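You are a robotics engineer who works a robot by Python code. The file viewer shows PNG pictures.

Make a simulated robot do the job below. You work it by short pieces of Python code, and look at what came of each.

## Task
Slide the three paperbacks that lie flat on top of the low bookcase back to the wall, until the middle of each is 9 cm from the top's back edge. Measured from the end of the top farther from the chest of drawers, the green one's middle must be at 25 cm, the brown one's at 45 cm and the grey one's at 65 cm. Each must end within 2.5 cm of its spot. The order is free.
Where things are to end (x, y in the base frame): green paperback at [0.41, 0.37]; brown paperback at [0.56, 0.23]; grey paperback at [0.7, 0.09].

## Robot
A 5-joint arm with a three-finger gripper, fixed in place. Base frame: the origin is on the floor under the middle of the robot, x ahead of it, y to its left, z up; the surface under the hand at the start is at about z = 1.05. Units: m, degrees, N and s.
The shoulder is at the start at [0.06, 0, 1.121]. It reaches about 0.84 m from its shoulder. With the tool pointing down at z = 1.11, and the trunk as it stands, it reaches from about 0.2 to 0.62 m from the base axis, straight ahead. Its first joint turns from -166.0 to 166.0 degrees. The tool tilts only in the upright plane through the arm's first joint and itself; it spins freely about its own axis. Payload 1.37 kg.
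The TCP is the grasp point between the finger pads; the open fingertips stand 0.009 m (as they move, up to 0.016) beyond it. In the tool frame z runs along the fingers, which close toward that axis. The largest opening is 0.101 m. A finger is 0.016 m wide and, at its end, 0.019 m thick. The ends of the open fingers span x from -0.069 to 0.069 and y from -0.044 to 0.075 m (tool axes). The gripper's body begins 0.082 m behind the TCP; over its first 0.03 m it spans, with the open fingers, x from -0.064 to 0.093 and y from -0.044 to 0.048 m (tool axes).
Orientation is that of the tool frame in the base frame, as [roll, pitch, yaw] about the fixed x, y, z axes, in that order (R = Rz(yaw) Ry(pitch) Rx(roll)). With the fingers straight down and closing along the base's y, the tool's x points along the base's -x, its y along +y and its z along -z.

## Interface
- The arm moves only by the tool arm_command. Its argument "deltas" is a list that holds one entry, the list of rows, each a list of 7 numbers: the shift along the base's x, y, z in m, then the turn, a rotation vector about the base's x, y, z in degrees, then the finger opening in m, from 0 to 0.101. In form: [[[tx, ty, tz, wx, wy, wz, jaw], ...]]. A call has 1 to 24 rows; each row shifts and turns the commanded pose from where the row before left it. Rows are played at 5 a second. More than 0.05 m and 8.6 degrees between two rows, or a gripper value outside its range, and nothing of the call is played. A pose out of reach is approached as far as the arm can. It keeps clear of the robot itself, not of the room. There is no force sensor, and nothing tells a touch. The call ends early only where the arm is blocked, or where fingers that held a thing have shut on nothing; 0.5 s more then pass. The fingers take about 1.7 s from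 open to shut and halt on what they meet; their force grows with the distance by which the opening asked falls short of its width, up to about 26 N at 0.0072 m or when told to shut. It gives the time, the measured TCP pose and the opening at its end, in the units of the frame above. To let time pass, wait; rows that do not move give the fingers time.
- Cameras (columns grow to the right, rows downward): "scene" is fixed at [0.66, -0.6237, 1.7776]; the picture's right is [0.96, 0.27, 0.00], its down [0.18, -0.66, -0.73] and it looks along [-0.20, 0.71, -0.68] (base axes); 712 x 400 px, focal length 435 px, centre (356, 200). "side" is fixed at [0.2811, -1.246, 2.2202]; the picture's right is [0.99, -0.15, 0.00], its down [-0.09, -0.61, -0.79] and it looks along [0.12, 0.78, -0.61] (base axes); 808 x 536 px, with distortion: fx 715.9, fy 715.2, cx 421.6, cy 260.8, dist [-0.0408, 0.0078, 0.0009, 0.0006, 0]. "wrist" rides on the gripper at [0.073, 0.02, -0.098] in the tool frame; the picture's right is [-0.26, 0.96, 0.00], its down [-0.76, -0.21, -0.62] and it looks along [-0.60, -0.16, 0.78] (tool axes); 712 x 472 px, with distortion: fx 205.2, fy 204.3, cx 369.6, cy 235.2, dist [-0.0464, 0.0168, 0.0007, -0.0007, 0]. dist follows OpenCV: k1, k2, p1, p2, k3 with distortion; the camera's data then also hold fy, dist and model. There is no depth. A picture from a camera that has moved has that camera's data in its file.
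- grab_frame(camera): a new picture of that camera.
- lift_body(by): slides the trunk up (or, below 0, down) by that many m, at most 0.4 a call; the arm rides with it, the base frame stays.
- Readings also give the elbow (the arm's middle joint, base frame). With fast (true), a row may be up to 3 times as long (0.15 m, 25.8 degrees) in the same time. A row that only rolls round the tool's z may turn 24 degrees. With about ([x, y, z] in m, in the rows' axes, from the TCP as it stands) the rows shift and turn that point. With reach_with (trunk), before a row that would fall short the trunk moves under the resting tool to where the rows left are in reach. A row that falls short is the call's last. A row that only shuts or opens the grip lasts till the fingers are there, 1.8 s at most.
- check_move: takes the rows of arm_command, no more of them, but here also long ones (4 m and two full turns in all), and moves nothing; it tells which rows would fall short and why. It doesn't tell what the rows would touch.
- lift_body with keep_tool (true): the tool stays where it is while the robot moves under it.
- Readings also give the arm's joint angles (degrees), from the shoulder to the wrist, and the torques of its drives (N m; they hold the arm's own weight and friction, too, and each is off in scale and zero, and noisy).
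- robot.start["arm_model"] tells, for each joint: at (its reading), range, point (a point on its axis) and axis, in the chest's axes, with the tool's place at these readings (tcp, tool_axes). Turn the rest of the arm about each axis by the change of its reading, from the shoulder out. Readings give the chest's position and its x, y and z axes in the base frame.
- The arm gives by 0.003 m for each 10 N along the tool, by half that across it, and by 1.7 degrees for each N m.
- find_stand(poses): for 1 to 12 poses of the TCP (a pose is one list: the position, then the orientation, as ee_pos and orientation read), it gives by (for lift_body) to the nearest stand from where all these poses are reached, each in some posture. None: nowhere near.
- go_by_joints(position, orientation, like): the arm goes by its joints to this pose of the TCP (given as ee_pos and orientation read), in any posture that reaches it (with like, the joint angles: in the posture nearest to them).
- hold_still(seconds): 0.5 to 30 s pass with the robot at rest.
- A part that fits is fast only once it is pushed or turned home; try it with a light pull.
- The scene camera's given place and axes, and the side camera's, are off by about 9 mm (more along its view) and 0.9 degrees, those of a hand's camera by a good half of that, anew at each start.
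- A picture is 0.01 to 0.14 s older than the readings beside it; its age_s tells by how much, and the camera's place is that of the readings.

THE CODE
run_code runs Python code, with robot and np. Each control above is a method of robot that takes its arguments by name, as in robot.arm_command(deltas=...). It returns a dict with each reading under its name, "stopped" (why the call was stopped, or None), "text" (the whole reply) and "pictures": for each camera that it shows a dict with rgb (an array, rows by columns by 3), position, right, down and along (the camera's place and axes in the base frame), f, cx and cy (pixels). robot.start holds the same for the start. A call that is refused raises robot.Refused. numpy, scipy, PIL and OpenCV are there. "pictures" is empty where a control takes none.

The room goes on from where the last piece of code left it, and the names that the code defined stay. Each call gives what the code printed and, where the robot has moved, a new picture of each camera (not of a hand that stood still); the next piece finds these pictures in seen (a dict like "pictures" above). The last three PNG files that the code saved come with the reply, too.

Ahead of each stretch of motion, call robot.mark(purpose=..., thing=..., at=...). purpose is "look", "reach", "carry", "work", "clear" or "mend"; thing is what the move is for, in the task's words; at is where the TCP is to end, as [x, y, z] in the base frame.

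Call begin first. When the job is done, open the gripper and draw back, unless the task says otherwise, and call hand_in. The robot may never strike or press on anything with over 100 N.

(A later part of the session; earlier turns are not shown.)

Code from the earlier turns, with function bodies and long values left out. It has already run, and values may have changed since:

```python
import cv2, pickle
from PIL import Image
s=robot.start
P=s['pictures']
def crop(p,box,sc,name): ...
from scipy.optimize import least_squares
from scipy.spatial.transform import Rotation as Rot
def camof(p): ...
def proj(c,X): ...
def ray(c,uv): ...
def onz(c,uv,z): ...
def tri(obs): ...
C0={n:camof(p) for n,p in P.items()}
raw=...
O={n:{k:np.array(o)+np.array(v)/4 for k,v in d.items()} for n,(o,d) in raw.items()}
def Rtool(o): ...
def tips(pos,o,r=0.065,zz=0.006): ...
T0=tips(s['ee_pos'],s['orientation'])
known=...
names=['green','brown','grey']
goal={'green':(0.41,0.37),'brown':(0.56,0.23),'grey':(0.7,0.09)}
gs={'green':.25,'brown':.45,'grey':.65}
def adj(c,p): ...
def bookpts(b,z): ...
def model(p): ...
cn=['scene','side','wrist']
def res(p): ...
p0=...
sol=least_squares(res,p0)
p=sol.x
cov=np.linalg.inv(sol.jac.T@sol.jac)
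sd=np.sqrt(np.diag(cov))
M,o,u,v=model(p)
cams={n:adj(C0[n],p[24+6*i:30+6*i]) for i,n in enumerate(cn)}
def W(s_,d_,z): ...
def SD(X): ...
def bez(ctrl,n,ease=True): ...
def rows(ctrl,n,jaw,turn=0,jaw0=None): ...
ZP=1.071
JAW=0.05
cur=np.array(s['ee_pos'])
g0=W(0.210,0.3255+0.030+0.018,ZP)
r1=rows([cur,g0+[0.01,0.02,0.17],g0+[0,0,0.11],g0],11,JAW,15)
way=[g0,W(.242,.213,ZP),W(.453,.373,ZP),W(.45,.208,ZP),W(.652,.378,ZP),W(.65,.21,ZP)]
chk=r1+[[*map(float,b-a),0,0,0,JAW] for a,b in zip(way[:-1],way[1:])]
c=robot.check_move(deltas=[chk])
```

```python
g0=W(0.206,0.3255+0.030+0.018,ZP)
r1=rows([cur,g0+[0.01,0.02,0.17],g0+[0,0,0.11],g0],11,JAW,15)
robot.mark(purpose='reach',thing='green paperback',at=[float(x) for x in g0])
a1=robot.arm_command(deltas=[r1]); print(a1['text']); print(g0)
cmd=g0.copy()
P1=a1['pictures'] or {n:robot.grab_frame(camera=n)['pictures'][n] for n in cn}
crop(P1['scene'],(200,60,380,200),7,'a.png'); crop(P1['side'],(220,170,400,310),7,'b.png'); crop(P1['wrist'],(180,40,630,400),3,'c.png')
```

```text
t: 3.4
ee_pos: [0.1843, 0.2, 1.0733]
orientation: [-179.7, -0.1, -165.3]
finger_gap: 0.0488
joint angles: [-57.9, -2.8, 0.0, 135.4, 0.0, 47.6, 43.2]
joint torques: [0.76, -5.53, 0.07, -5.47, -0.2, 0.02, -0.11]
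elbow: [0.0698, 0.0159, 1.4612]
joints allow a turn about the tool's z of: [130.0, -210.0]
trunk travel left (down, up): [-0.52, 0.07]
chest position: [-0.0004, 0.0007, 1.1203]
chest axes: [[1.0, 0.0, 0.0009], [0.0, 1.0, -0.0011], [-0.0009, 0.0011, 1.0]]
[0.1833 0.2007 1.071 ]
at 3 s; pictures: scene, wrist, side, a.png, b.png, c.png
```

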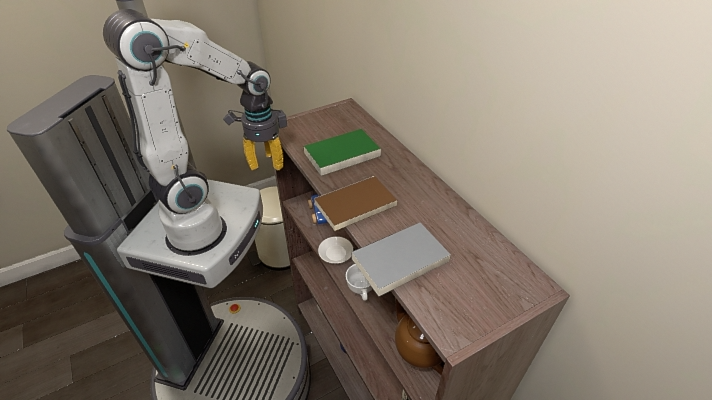

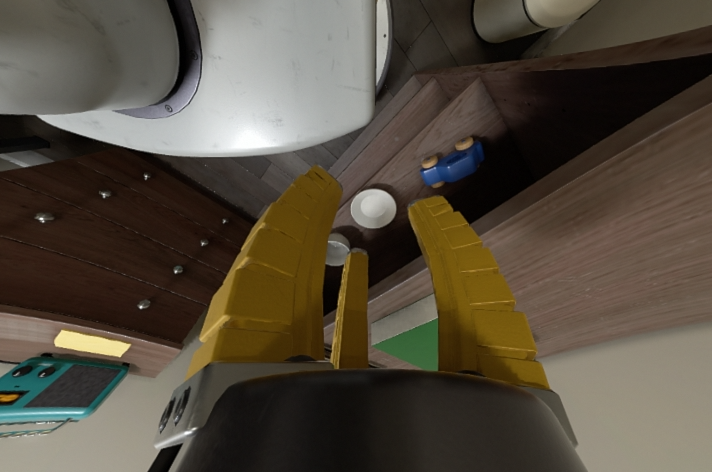

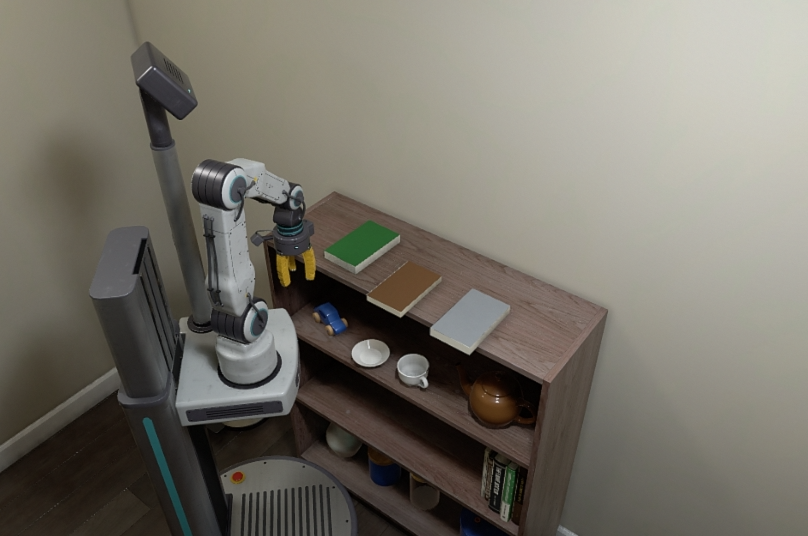

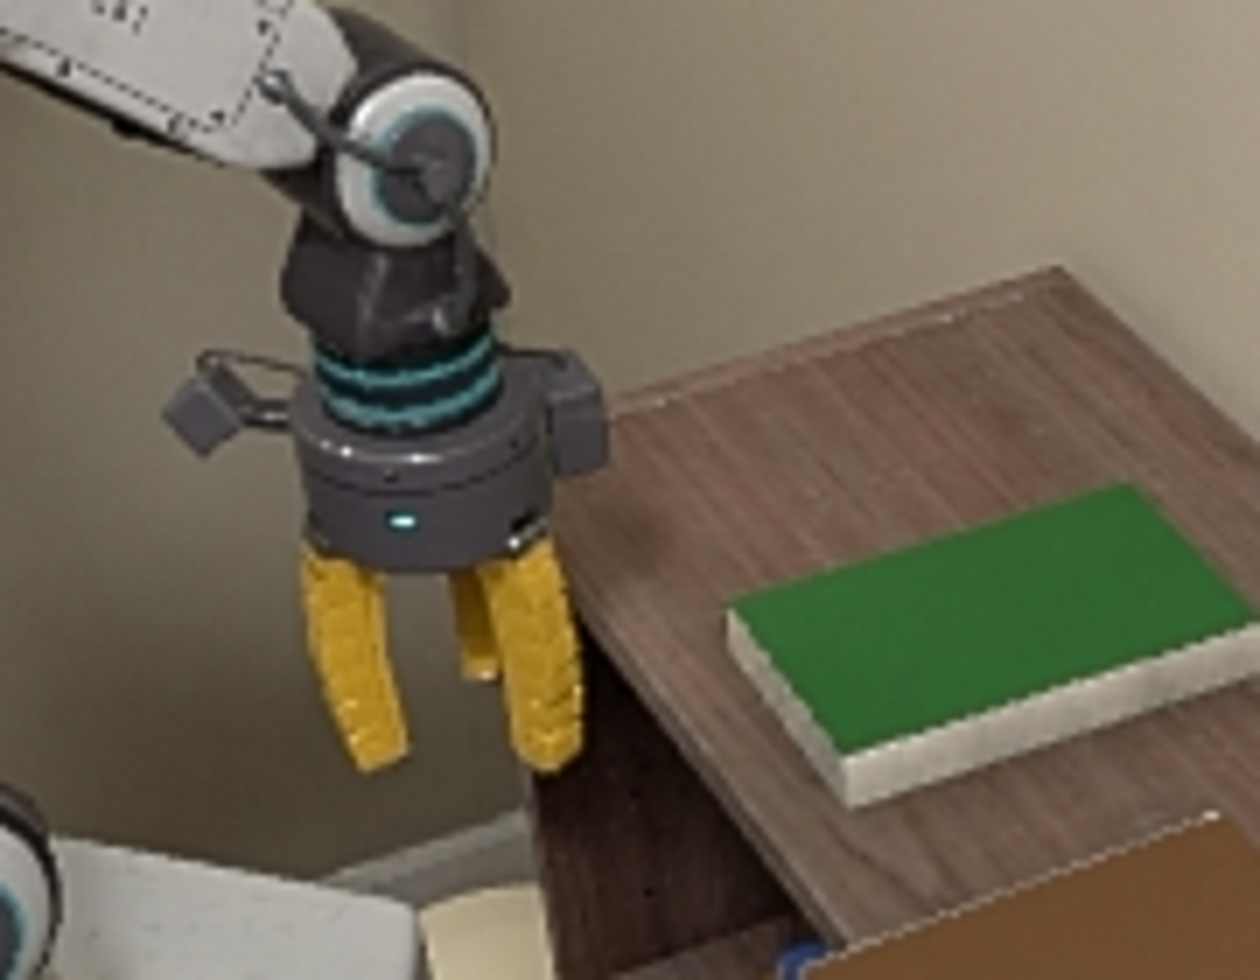

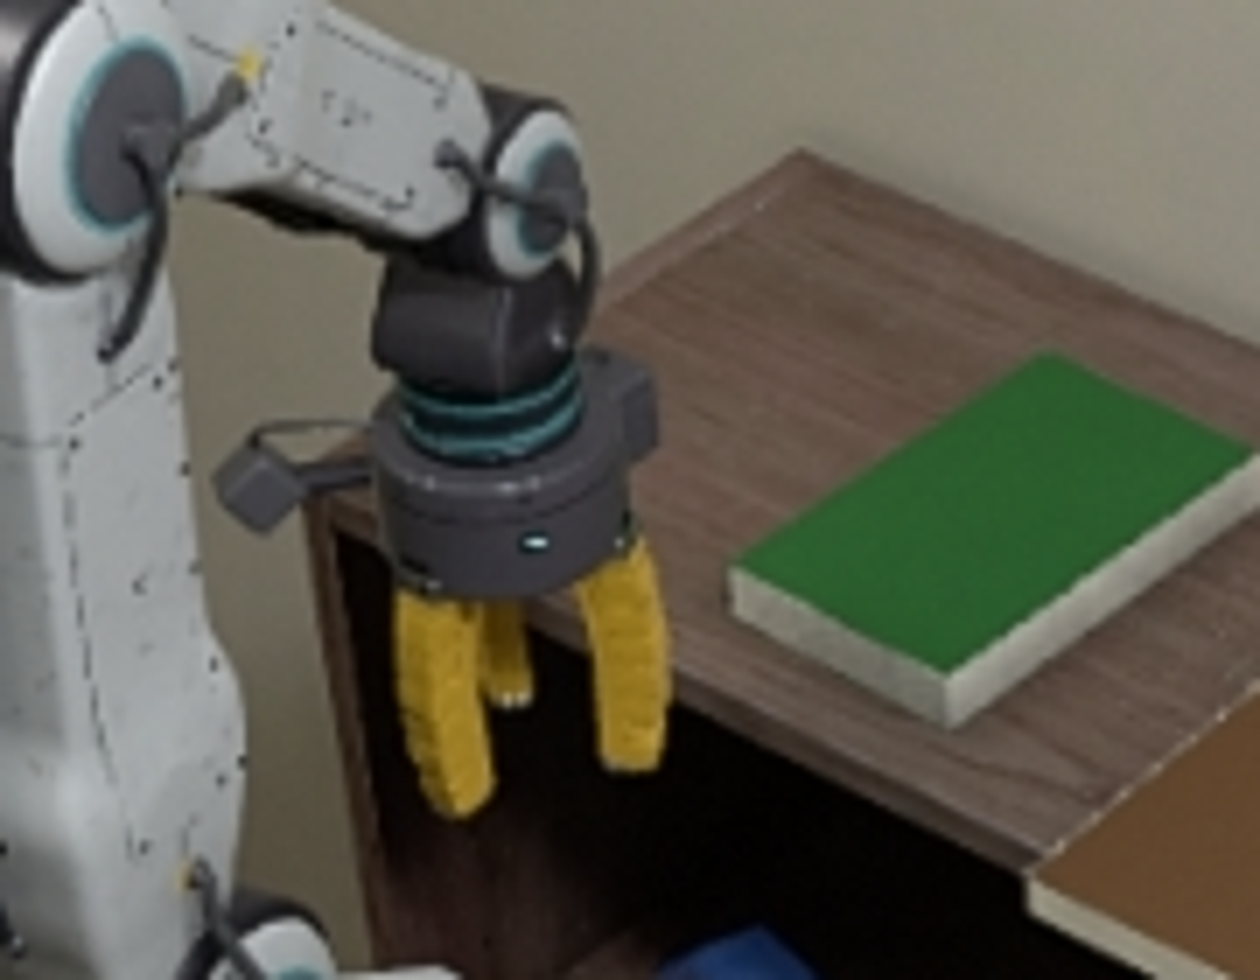

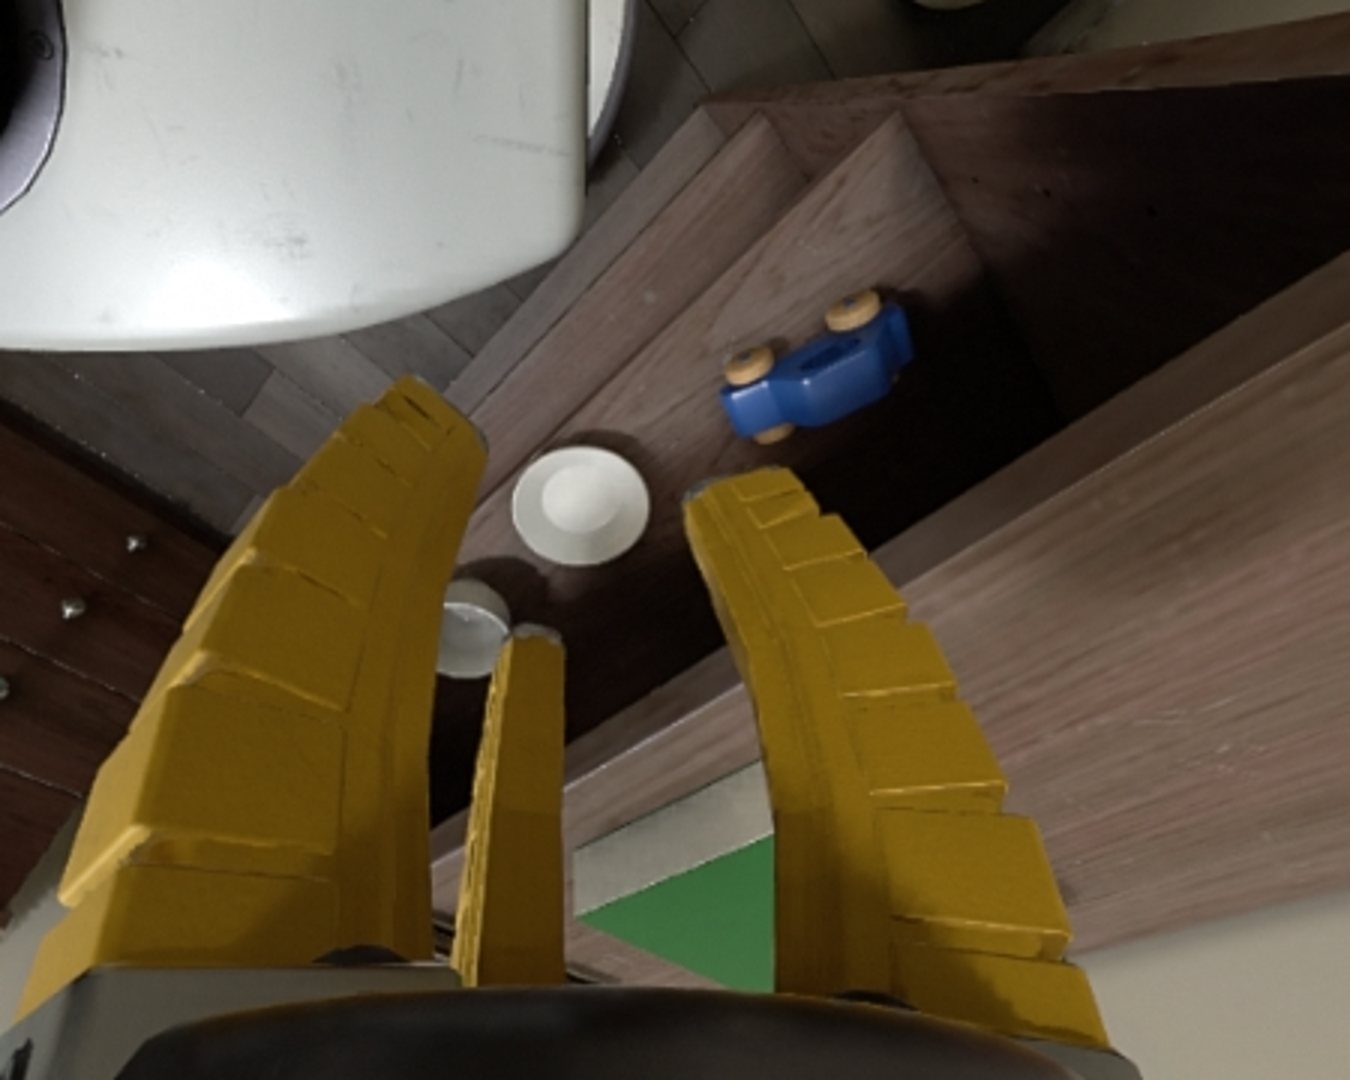

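```python
B={n:p[6+6*i:12+6*i].copy() for i,n in enumerate(names)}; ZT=p[5]
def fitbook(n,obs):
    def f(q):
        pts=bookpts(np.r_[q,B[n][3:]],ZT)
        return np.concatenate([proj(c,pts[k])[0]-uv for c,k,uv in obs])
    so=least_squares(f,B[n][:3]); q=so.x
    print(n,'xy',q[:2],'s,d',SD(np.r_[q[:2],ZT])[:2],'ang',np.degrees(q[2]-p[2]),'res',so.fun.round(1)); return q
def px(o_,sc,d): return {k:np.array(o_)+np.array(w)/sc for k,w in d.items()}
ob=[(cams['scene'],k,w) for k,w in px((200,60),7,dict(FL=(727,607),BL=(1127,482),FR=(843,757),FRb=(850,809))).items()]
ob+=[(cams['side'],k,w) for k,w in px((220,170),7,dict(FL=(729,566),BL=(1047,349),FR=(946,676),FRb=(948,729),BR=(1259,450),FLb=(732,615))).items()]
qg=fitbook('green',ob)
cw=camof(P1['wrist'])
print('wrist FR',SD(onz(cw,(180+576/3,40+917/3),ZT+.025)),'FRb',SD(onz(cw,(180+573/3,40+850/3),ZT)))
print('front edge',[SD(onz(cw,(180+a/3,40+b/3),ZT)) for a,b in [(570,787),(740,686),(900,590),(1340,328)]])
for nm,a,b in [('A',(385,758),(458,800)),('B',(548,755),(630,762)),('C',(482,672),(510,697))]:
    X,e=tri([(cams['scene'],np.array((200,60))+np.array(a)/7),(cams['side'],np.array((220,170))+np.array(b)/7),(cw,np.array((180,40))+np.array(dict(A=(445,415),B=(537,640),C=(735,490))[nm])/3)]); print(nm,SD(X),e)
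print('tcp',SD(a1['ee_pos']))
G={n:robot.grab_frame(camera=n)['pictures'][n] for n in cn}
crop(G['scene'],(250,80,590,380),4,'a.png'); crop(G['side'],(250,180,620,400),4,'b.png')
```

```text
green xy [0.362 0.306] s,d [0.258  0.1727] ang -1.5963416159752324 res [-0.1 -0.7  0.2 -0.3  0.1 -0.1 -0.4 -0.1  0.  -0.2 -0.3  0.3  0.1  0.2  0.3  0.2 -0.1  0.2  0.4  0.3]
wrist FR [0.3162 0.262  1.0738] FRb [0.3161 0.2637 1.0488]
front edge [array([0.2862, 0.2946, 1.0488]), array([0.2144, 0.2952, 1.0488]), array([0.1637, 0.2954, 1.0488]), array([0.0719, 0.2955, 1.0488])]
A [0.2036 0.4086 1.0574] [array([-0.6, -0.4]), array([0.7, 0.3]), array([ 1.1, -0.4])]
B [0.236  0.3547 1.0574] [array([-0.4,  0.3]), array([ 0.2, -0.3]), array([0.8, 0.3])]
C [0.1747 0.3558 1.0583] [array([ 0.2, -0. ]), array([-0.2,  0. ]), array([-0.4,  0. ])]
tcp [0.2072 0.3733 1.0733]
at 3 s; pictures: a.png, b.png
```

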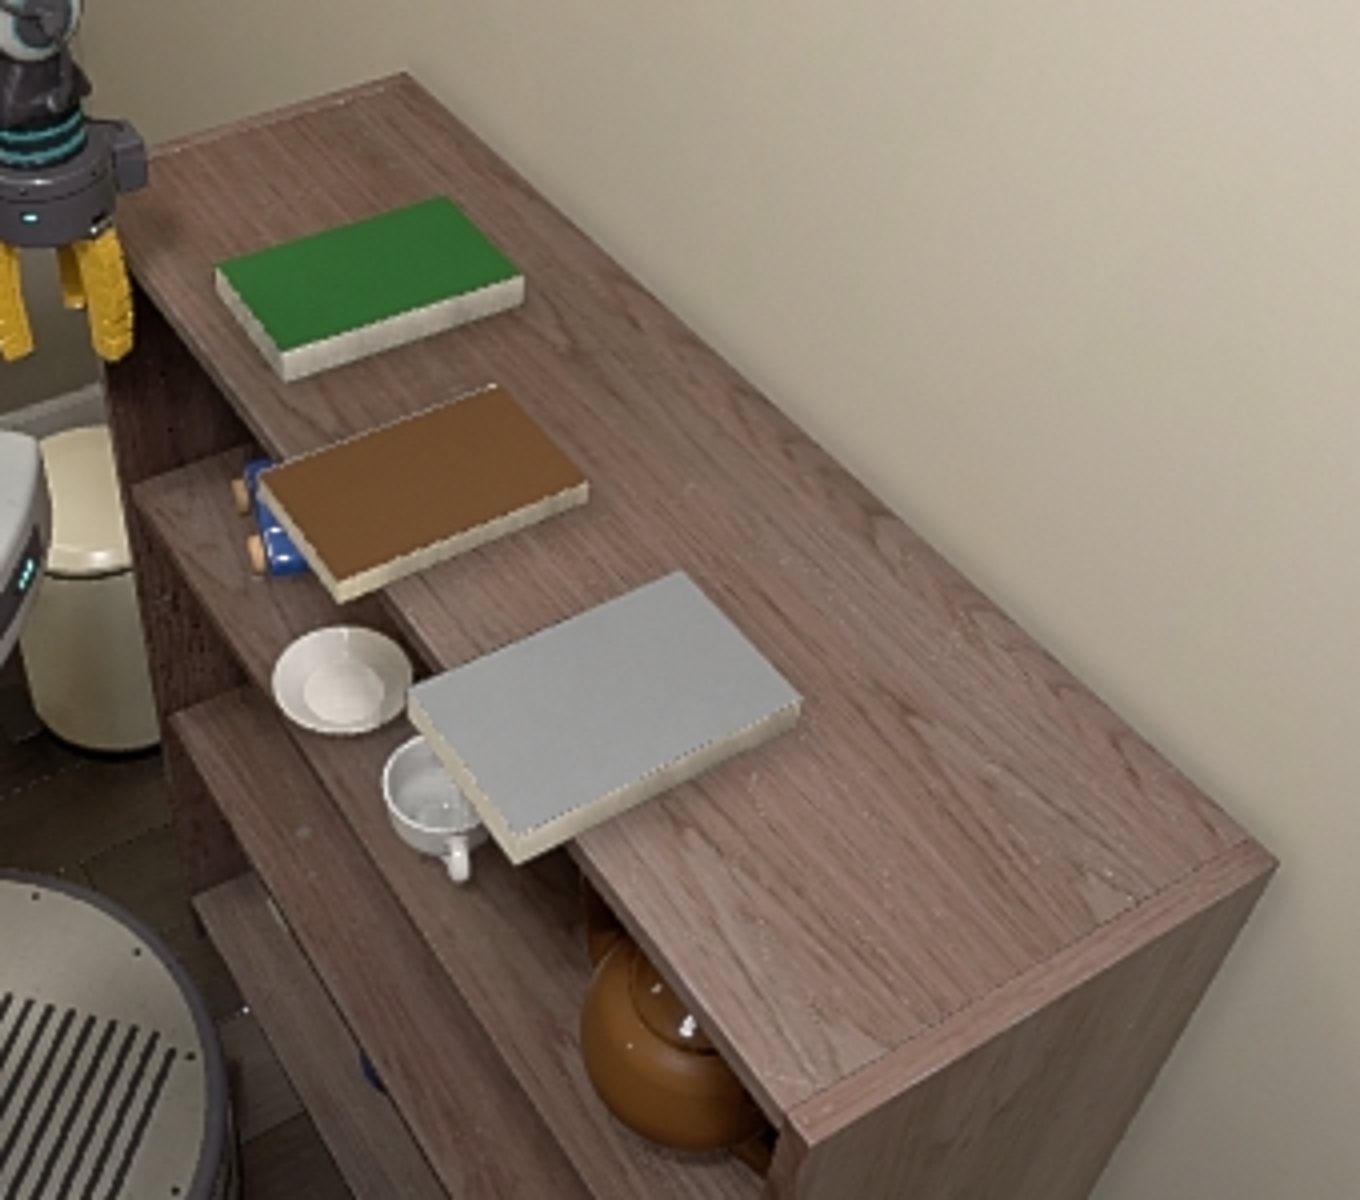

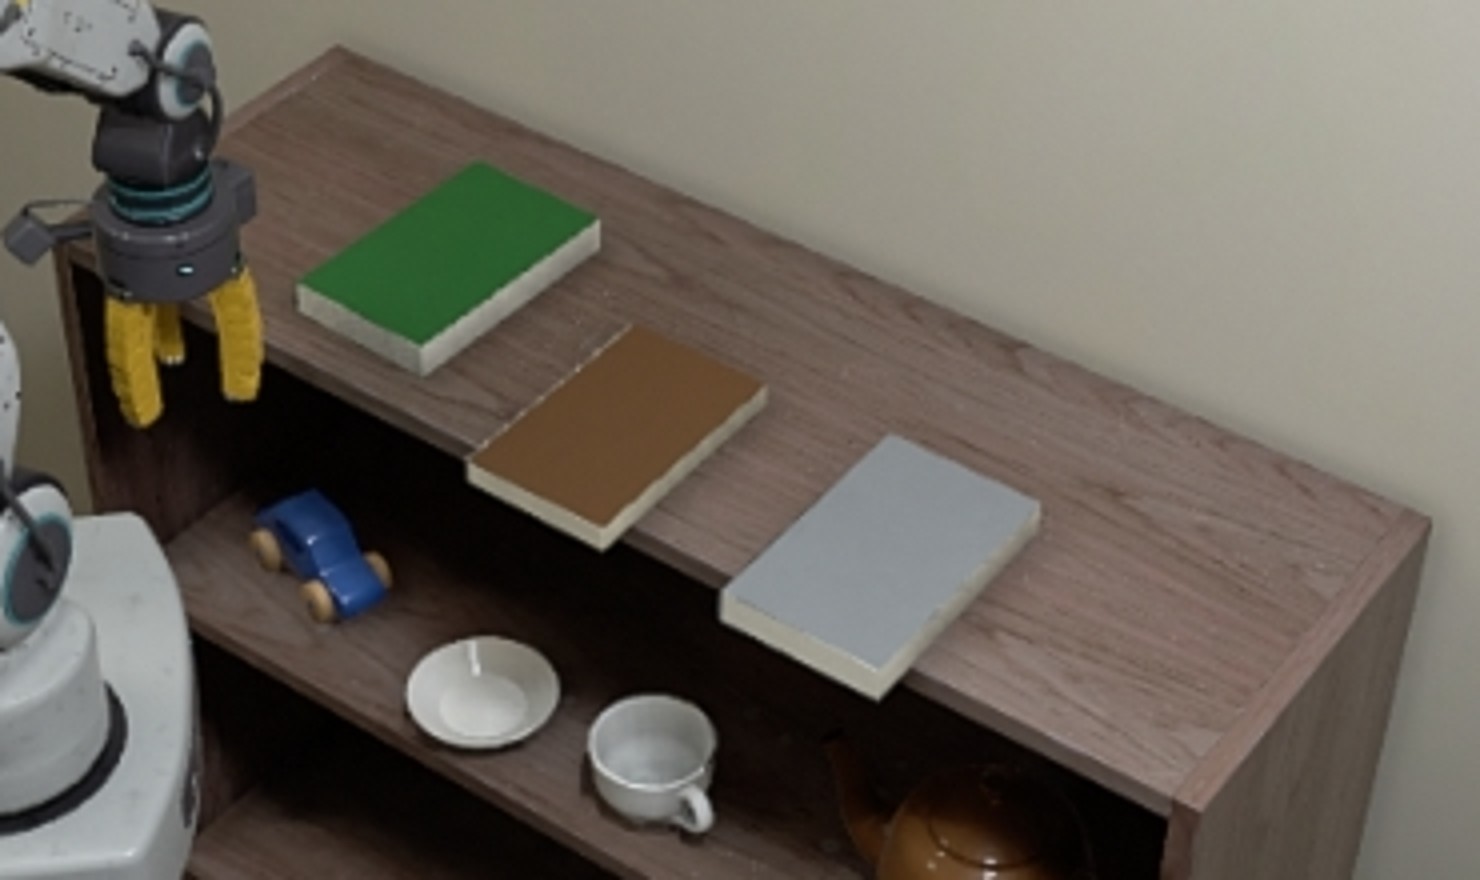

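```python
B['green'][:3]=qg
g1=W(0.260,0.306,ZP)
robot.mark(purpose='reach',thing='green paperback',at=[float(x) for x in g1])
a2=robot.arm_command(deltas=[rows([cmd,W(0.255,0.34,ZP),g1],6,JAW)]); print(a2['text']); cmd=g1.copy(); print(SD(a2['ee_pos']))
def grab(): return {n:robot.grab_frame(camera=n)['pictures'][n] for n in cn}
def overlay(pic,c,box,sc,name,books=None):
    im=np.array(Image.fromarray(np.asarray(pic['rgb']).astype(np.uint8)).crop(box).resize(((box[2]-box[0])*sc,(box[3]-box[1])*sc),Image.BICUBIC))
    for n,b in (books or B).items():
        pts=bookpts(b,ZT)
        for k in ['FL','BL','BR','FR']:
            q=(proj(c,pts[k])[0]-box[:2])*sc
            if np.abs(q).max()<5000: cv2.circle(im,tuple(int(round(x)) for x in q),3,(255,0,0),-1)
    Image.fromarray(im).save(name)
G=grab(); overlay(G['scene'],cams['scene'],(250,80,500,300),5,'a.png')
```

```text
t: 5.0
ee_pos: [0.2704, 0.2089, 1.0728]
orientation: [-179.7, -0.2, -165.3]
finger_gap: 0.0485
joint angles: [-44.4, 6.8, 0.0, 124.0, 0.0, 49.5, 29.7]
joint torques: [0.43, -7.79, -0.25, -5.0, -0.13, -0.17, -0.05]
elbow: [0.1117, 0.0549, 1.4528]
joints allow a turn about the tool's z of: [140.0, -200.0]
trunk travel left (down, up): [-0.52, 0.07]
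chest position: [-0.0001, 0.0008, 1.1203]
chest axes: [[1.0, 0.0, 0.0006], [0.0, 1.0, -0.0012], [-0.0006, 0.0012, 1.0]]
[0.2618 0.3062 1.0728]
at 5 s; pictures: scene, wrist, side, a.png
```

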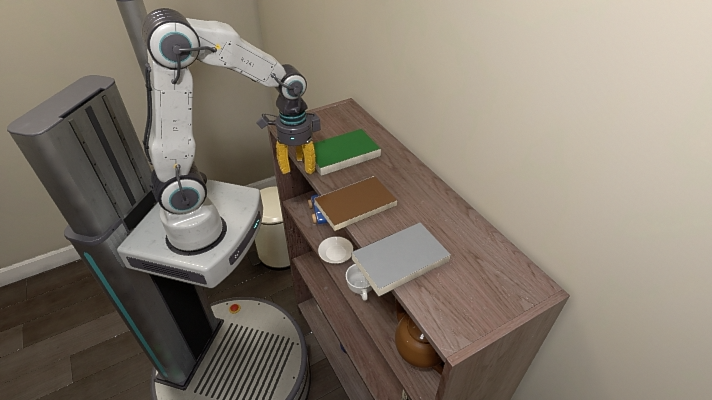

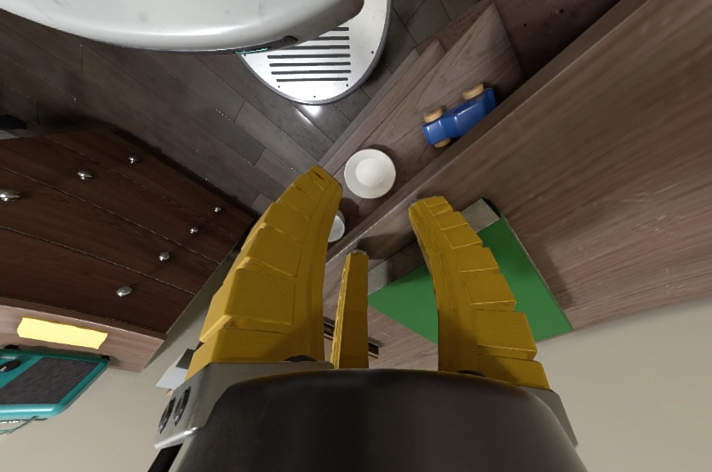

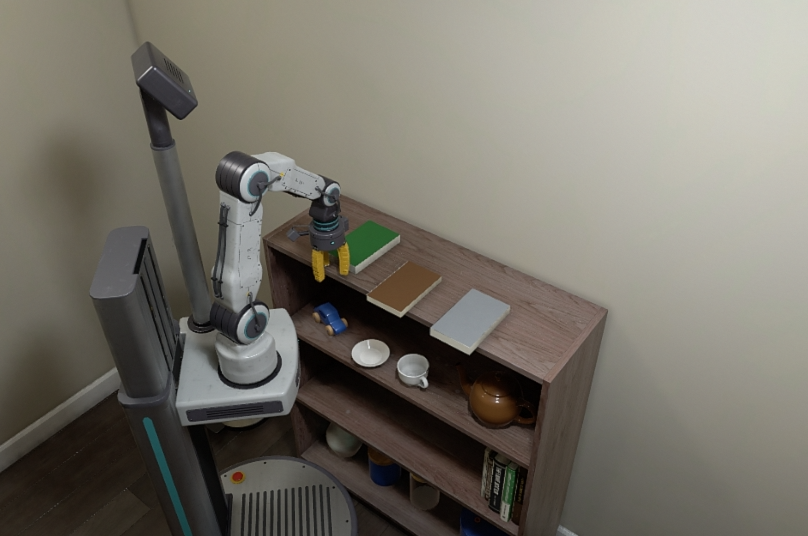

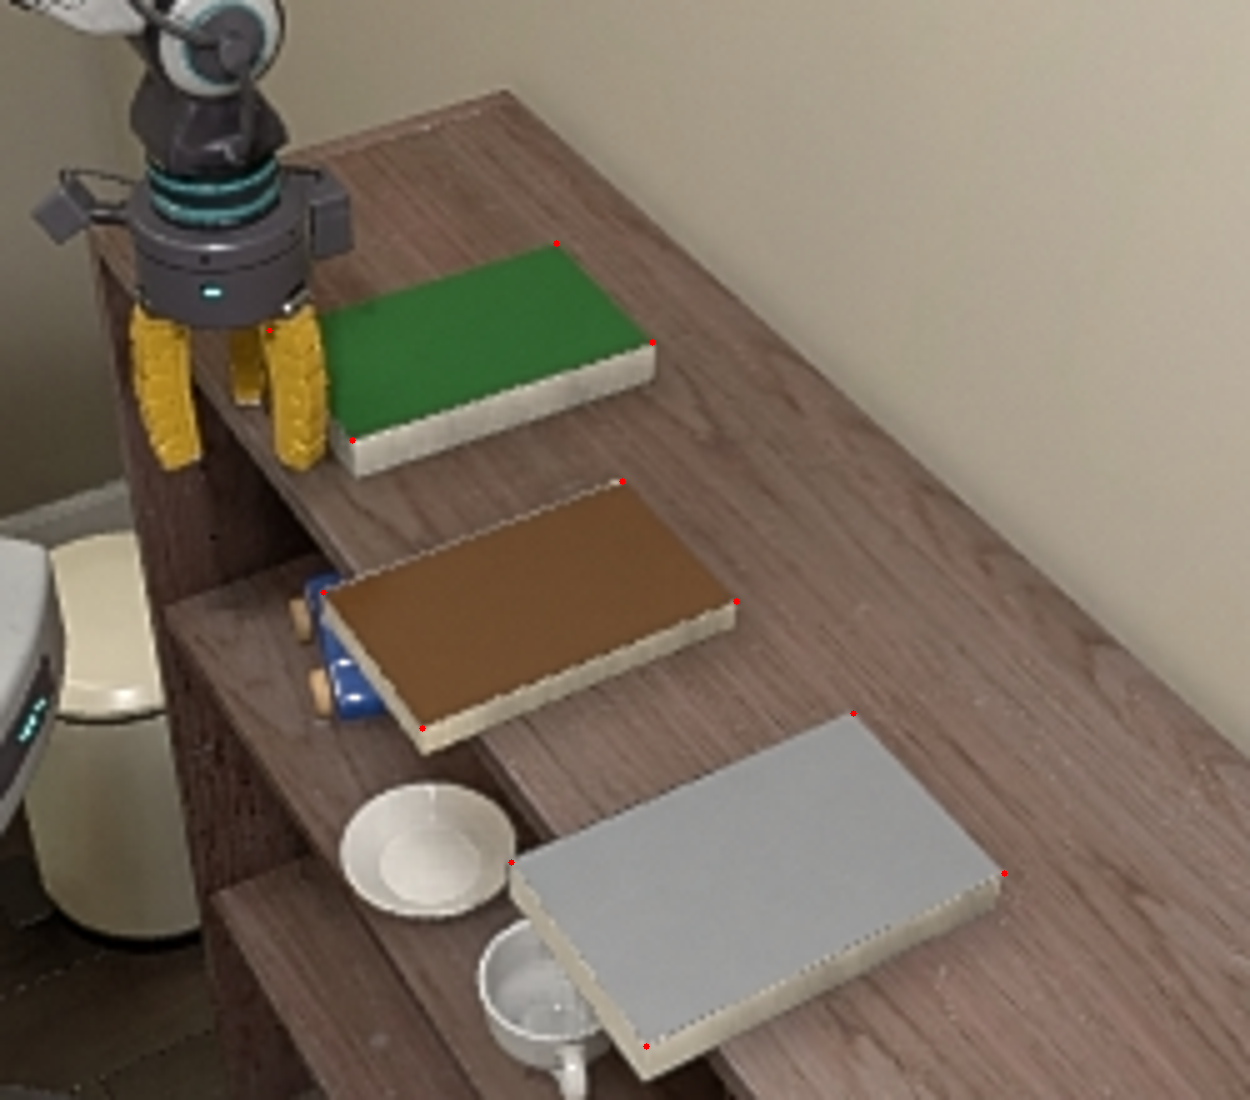

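```python
g2=W(0.251,0.215,ZP)
robot.mark(purpose='work',thing='green paperback',at=[float(x) for x in g2])
a3=robot.arm_command(deltas=[rows([cmd,g2],9,JAW)]); print(a3['text']); cmd=g2.copy(); print(SD(a3['ee_pos']))
G=grab(); crop(G['scene'],(280,80,460,220),7,'a.png'); crop(G['side'],(300,170,480,310),7,'b.png'); crop(G['wrist'],(250,120,630,400),3,'c.png')
```

```text
t: 7.1
ee_pos: [0.3277, 0.2797, 1.0722]
orientation: [-179.7, -0.2, -165.3]
finger_gap: 0.0485
joint angles: [-45.9, 20.3, 0.0, 104.0, 0.0, 56.0, 31.2]
joint torques: [0.3, -10.46, 0.34, -5.66, -0.16, -0.43, -0.06]
elbow: [0.1637, 0.1078, 1.4257]
joints allow a turn about the tool's z of: [140.0, -200.0]
trunk travel left (down, up): [-0.52, 0.07]
chest position: [-0.0, 0.001, 1.1203]
chest axes: [[1.0, 0.0, 0.0005], [0.0, 1.0, -0.0013], [-0.0005, 0.0013, 1.0]]
[0.2523 0.2156 1.0722]
at 7 s; pictures: scene, wrist, side, a.png, b.png, c.png
```

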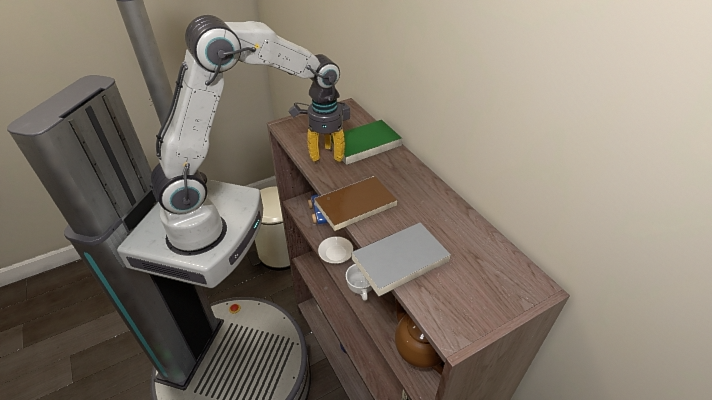

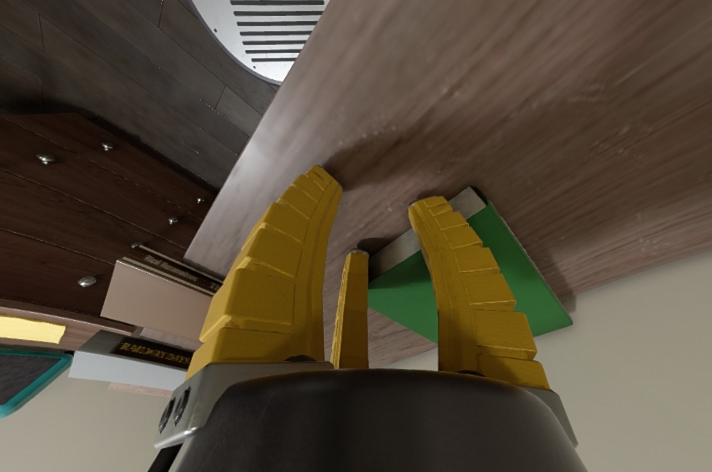

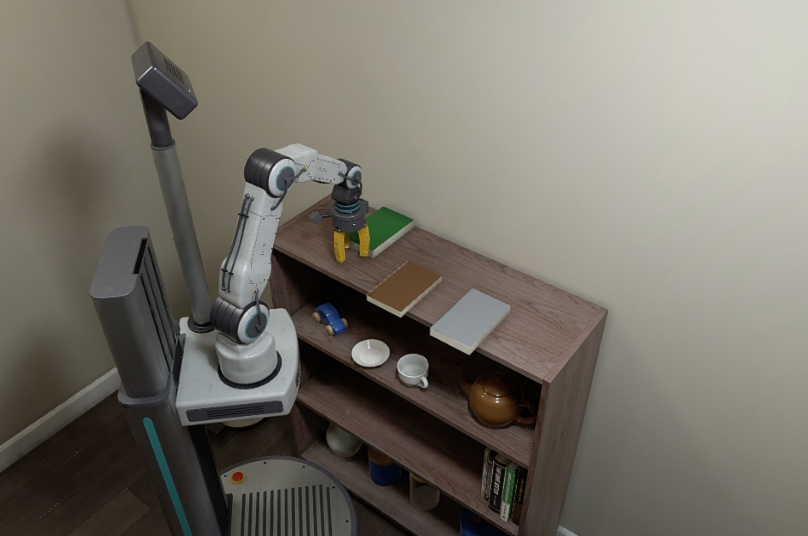

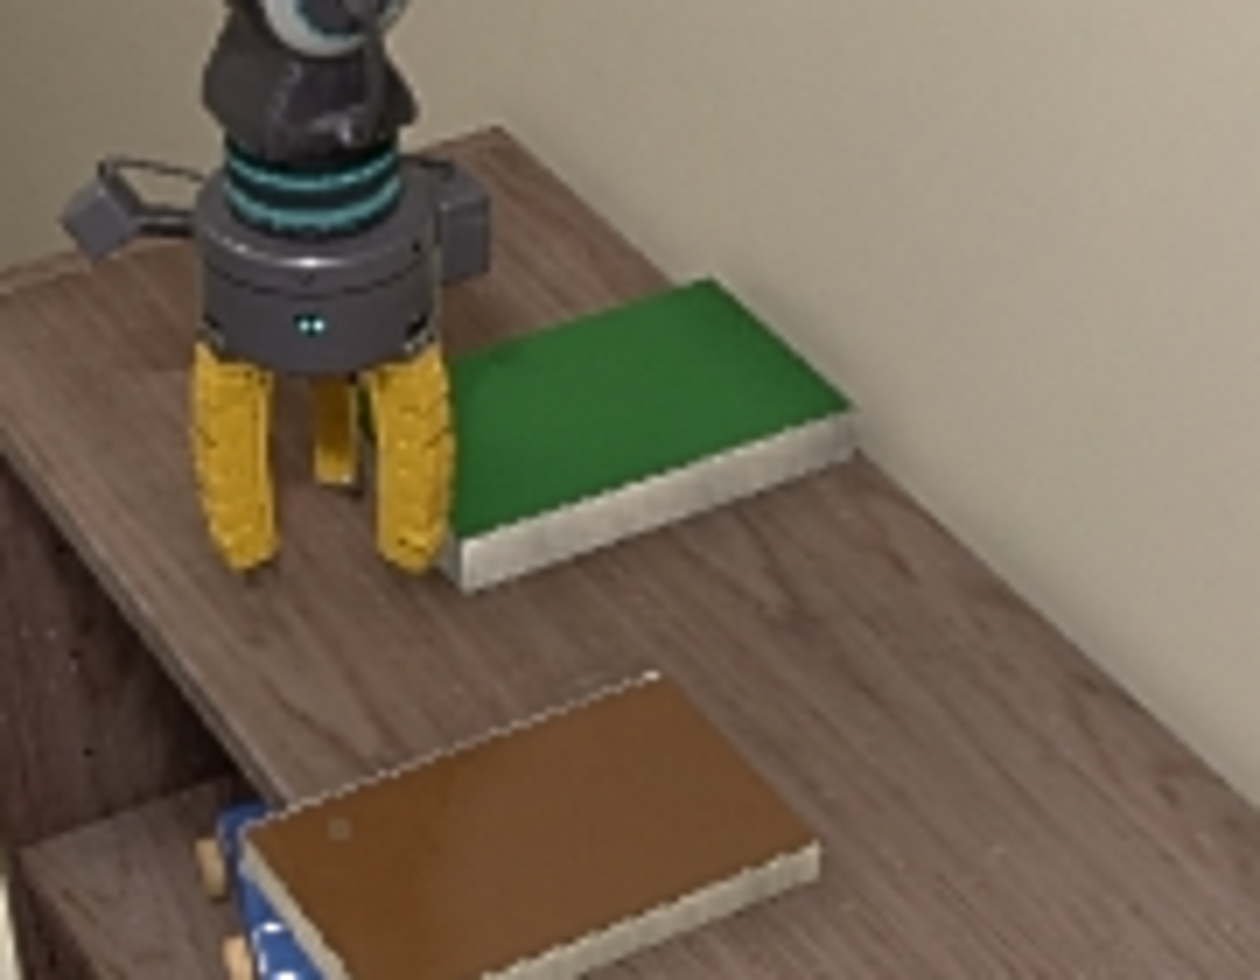

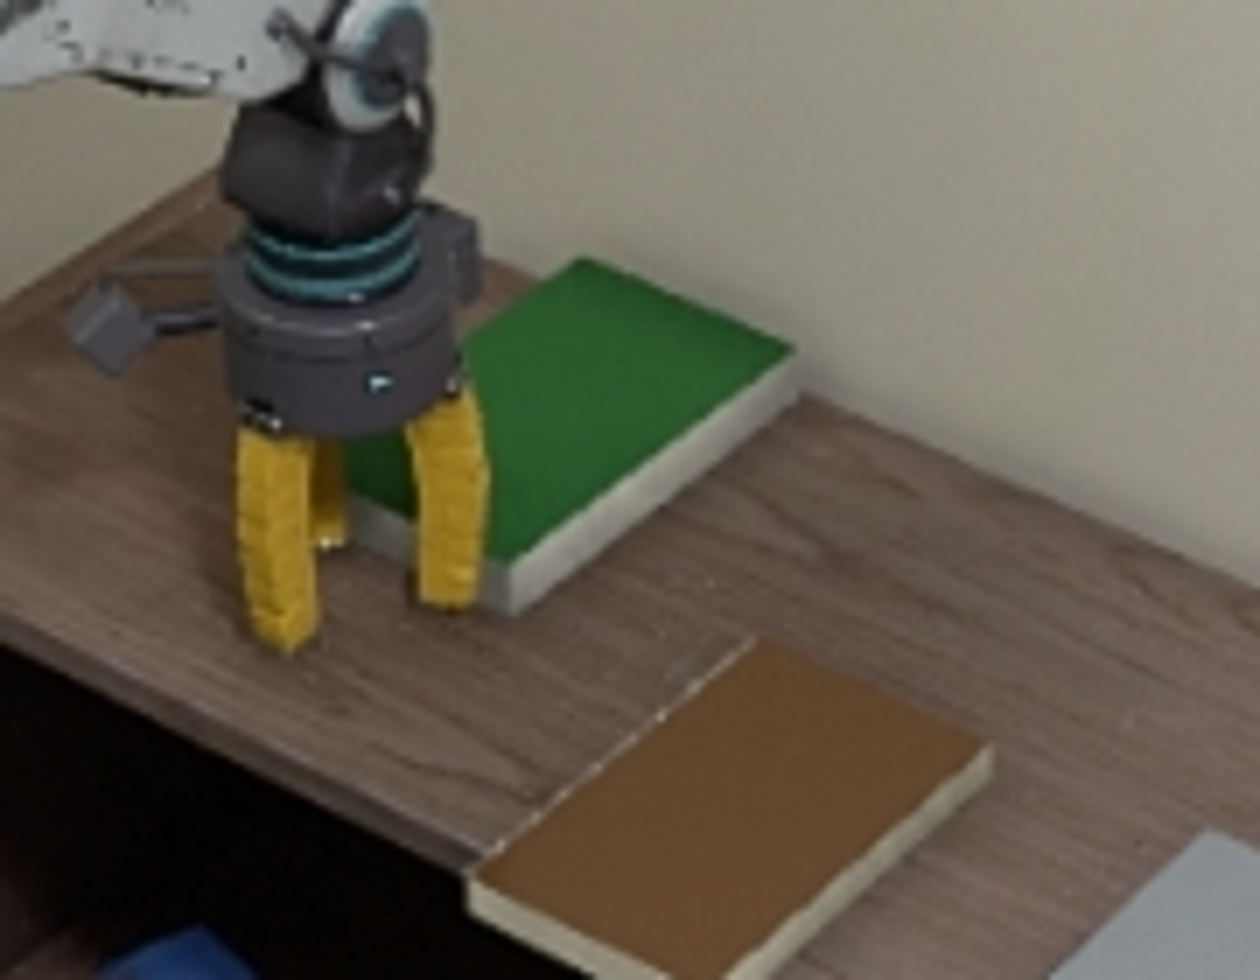

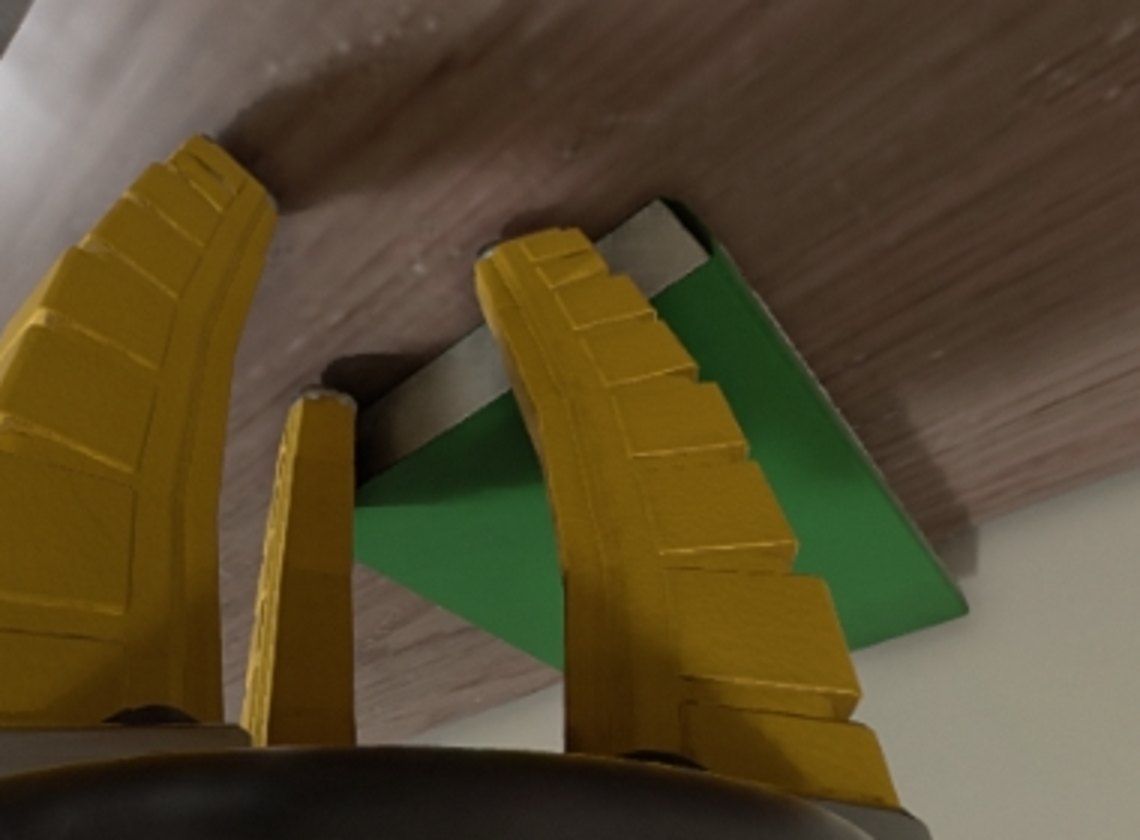

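```python
ob=[(cams['scene'],k,w) for k,w in px((280,80),7,dict(BL=(710,277),BR=(856,406),FR=(461,541),FRb=(466,594),BRb=(855,451))).items()]
ob+=[(cams['side'],k,w) for k,w in px((300,170),7,dict(BL=(583,254),BR=(798,348),FR=(509,566),FRb=(511,616),BRb=(799,397))).items()]
qg=fitbook('green',ob); B['green'][:3]=qg
cw=camof(G['wrist'])
print('wrist FLb',SD(onz(cw,(250+664/3,120+197/3),ZT)),'FL',SD(onz(cw,(250+716/3,120+254/3),ZT+.025)))
ZB=1.0695
b0=W(0.452,0.325+0.031+0.016,ZB)
ctrl=[cmd,W(0.26,0.34,ZP+0.025),W(0.36,0.43,ZP+0.02),b0]
q,_=bez(ctrl,60)
def clear(q,b):
    out=[]
    c=SD(np.r_[b[:2],ZT])[:2]
    for X in q:
        for k,t in tips(X,[180,0,195],r=0.036,zz=.016).items():
            e=np.abs(SD(t)[:2]-c)-[b[4]/2,b[3]/2]; out.append(np.linalg.norm(np.maximum(e,0))-0.013)
    return min(out)
print('clearance brown',clear(q,B['brown']))
if np.linalg.norm(qg[:2]-W(.25,.09,0)[:2])<0.012 and clear(q,B['brown'])>0.012:
    robot.mark(purpose='reach',thing='brown paperback',at=[float(x) for x in b0])
    a4=robot.arm_command(deltas=[rows(ctrl,11,JAW)]); print(a4['text']); cmd=b0.copy(); print(SD(a4['ee_pos']))
    G=grab(); overlay(G['scene'],cams['scene'],(250,80,500,300),5,'a.png'); overlay(G['side'],cams['side'],(300,170,550,370),5,'b.png')
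```

```text
green xy [0.4108 0.3685] s,d [0.2483 0.0941] ang -0.15899288308743123 res [ 0.1 -0.2  0.  -0.1  0.3 -0.1 -0.2 -0.3 -0.4  0.7 -0.   0.1 -0.  -0.2  0.1 -0.2  0.2  0.1 -0.2  0.1]
wrist FLb [0.1938 0.1836 1.0488] FL [0.1938 0.1841 1.0738]
clearance brown 0.01593033809547978
t: 9.9
ee_pos: [0.3595, 0.0258, 1.0688]
orientation: [180.0, -0.2, -165.3]
finger_gap: 0.0485
joint angles: [-4.9, 7.9, 0.0, 123.5, 0.0, 48.6, -9.8]
joint torques: [0.25, -8.24, 0.38, -5.23, -0.2, -0.1, -0.05]
elbow: [0.1404, 0.0039, 1.4518]
joints allow a turn about the tool's z of: [180.0, -160.0]
trunk travel left (down, up): [-0.52, 0.07]
chest position: [-0.0009, 0.0013, 1.1204]
chest axes: [[1.0, 0.0, 0.0005], [0.0, 1.0, -0.0008], [-0.0005, 0.0008, 1.0]]
[0.4543 0.3728 1.0688]
at 10 s; pictures: scene, wrist, side, a.png, b.png
```

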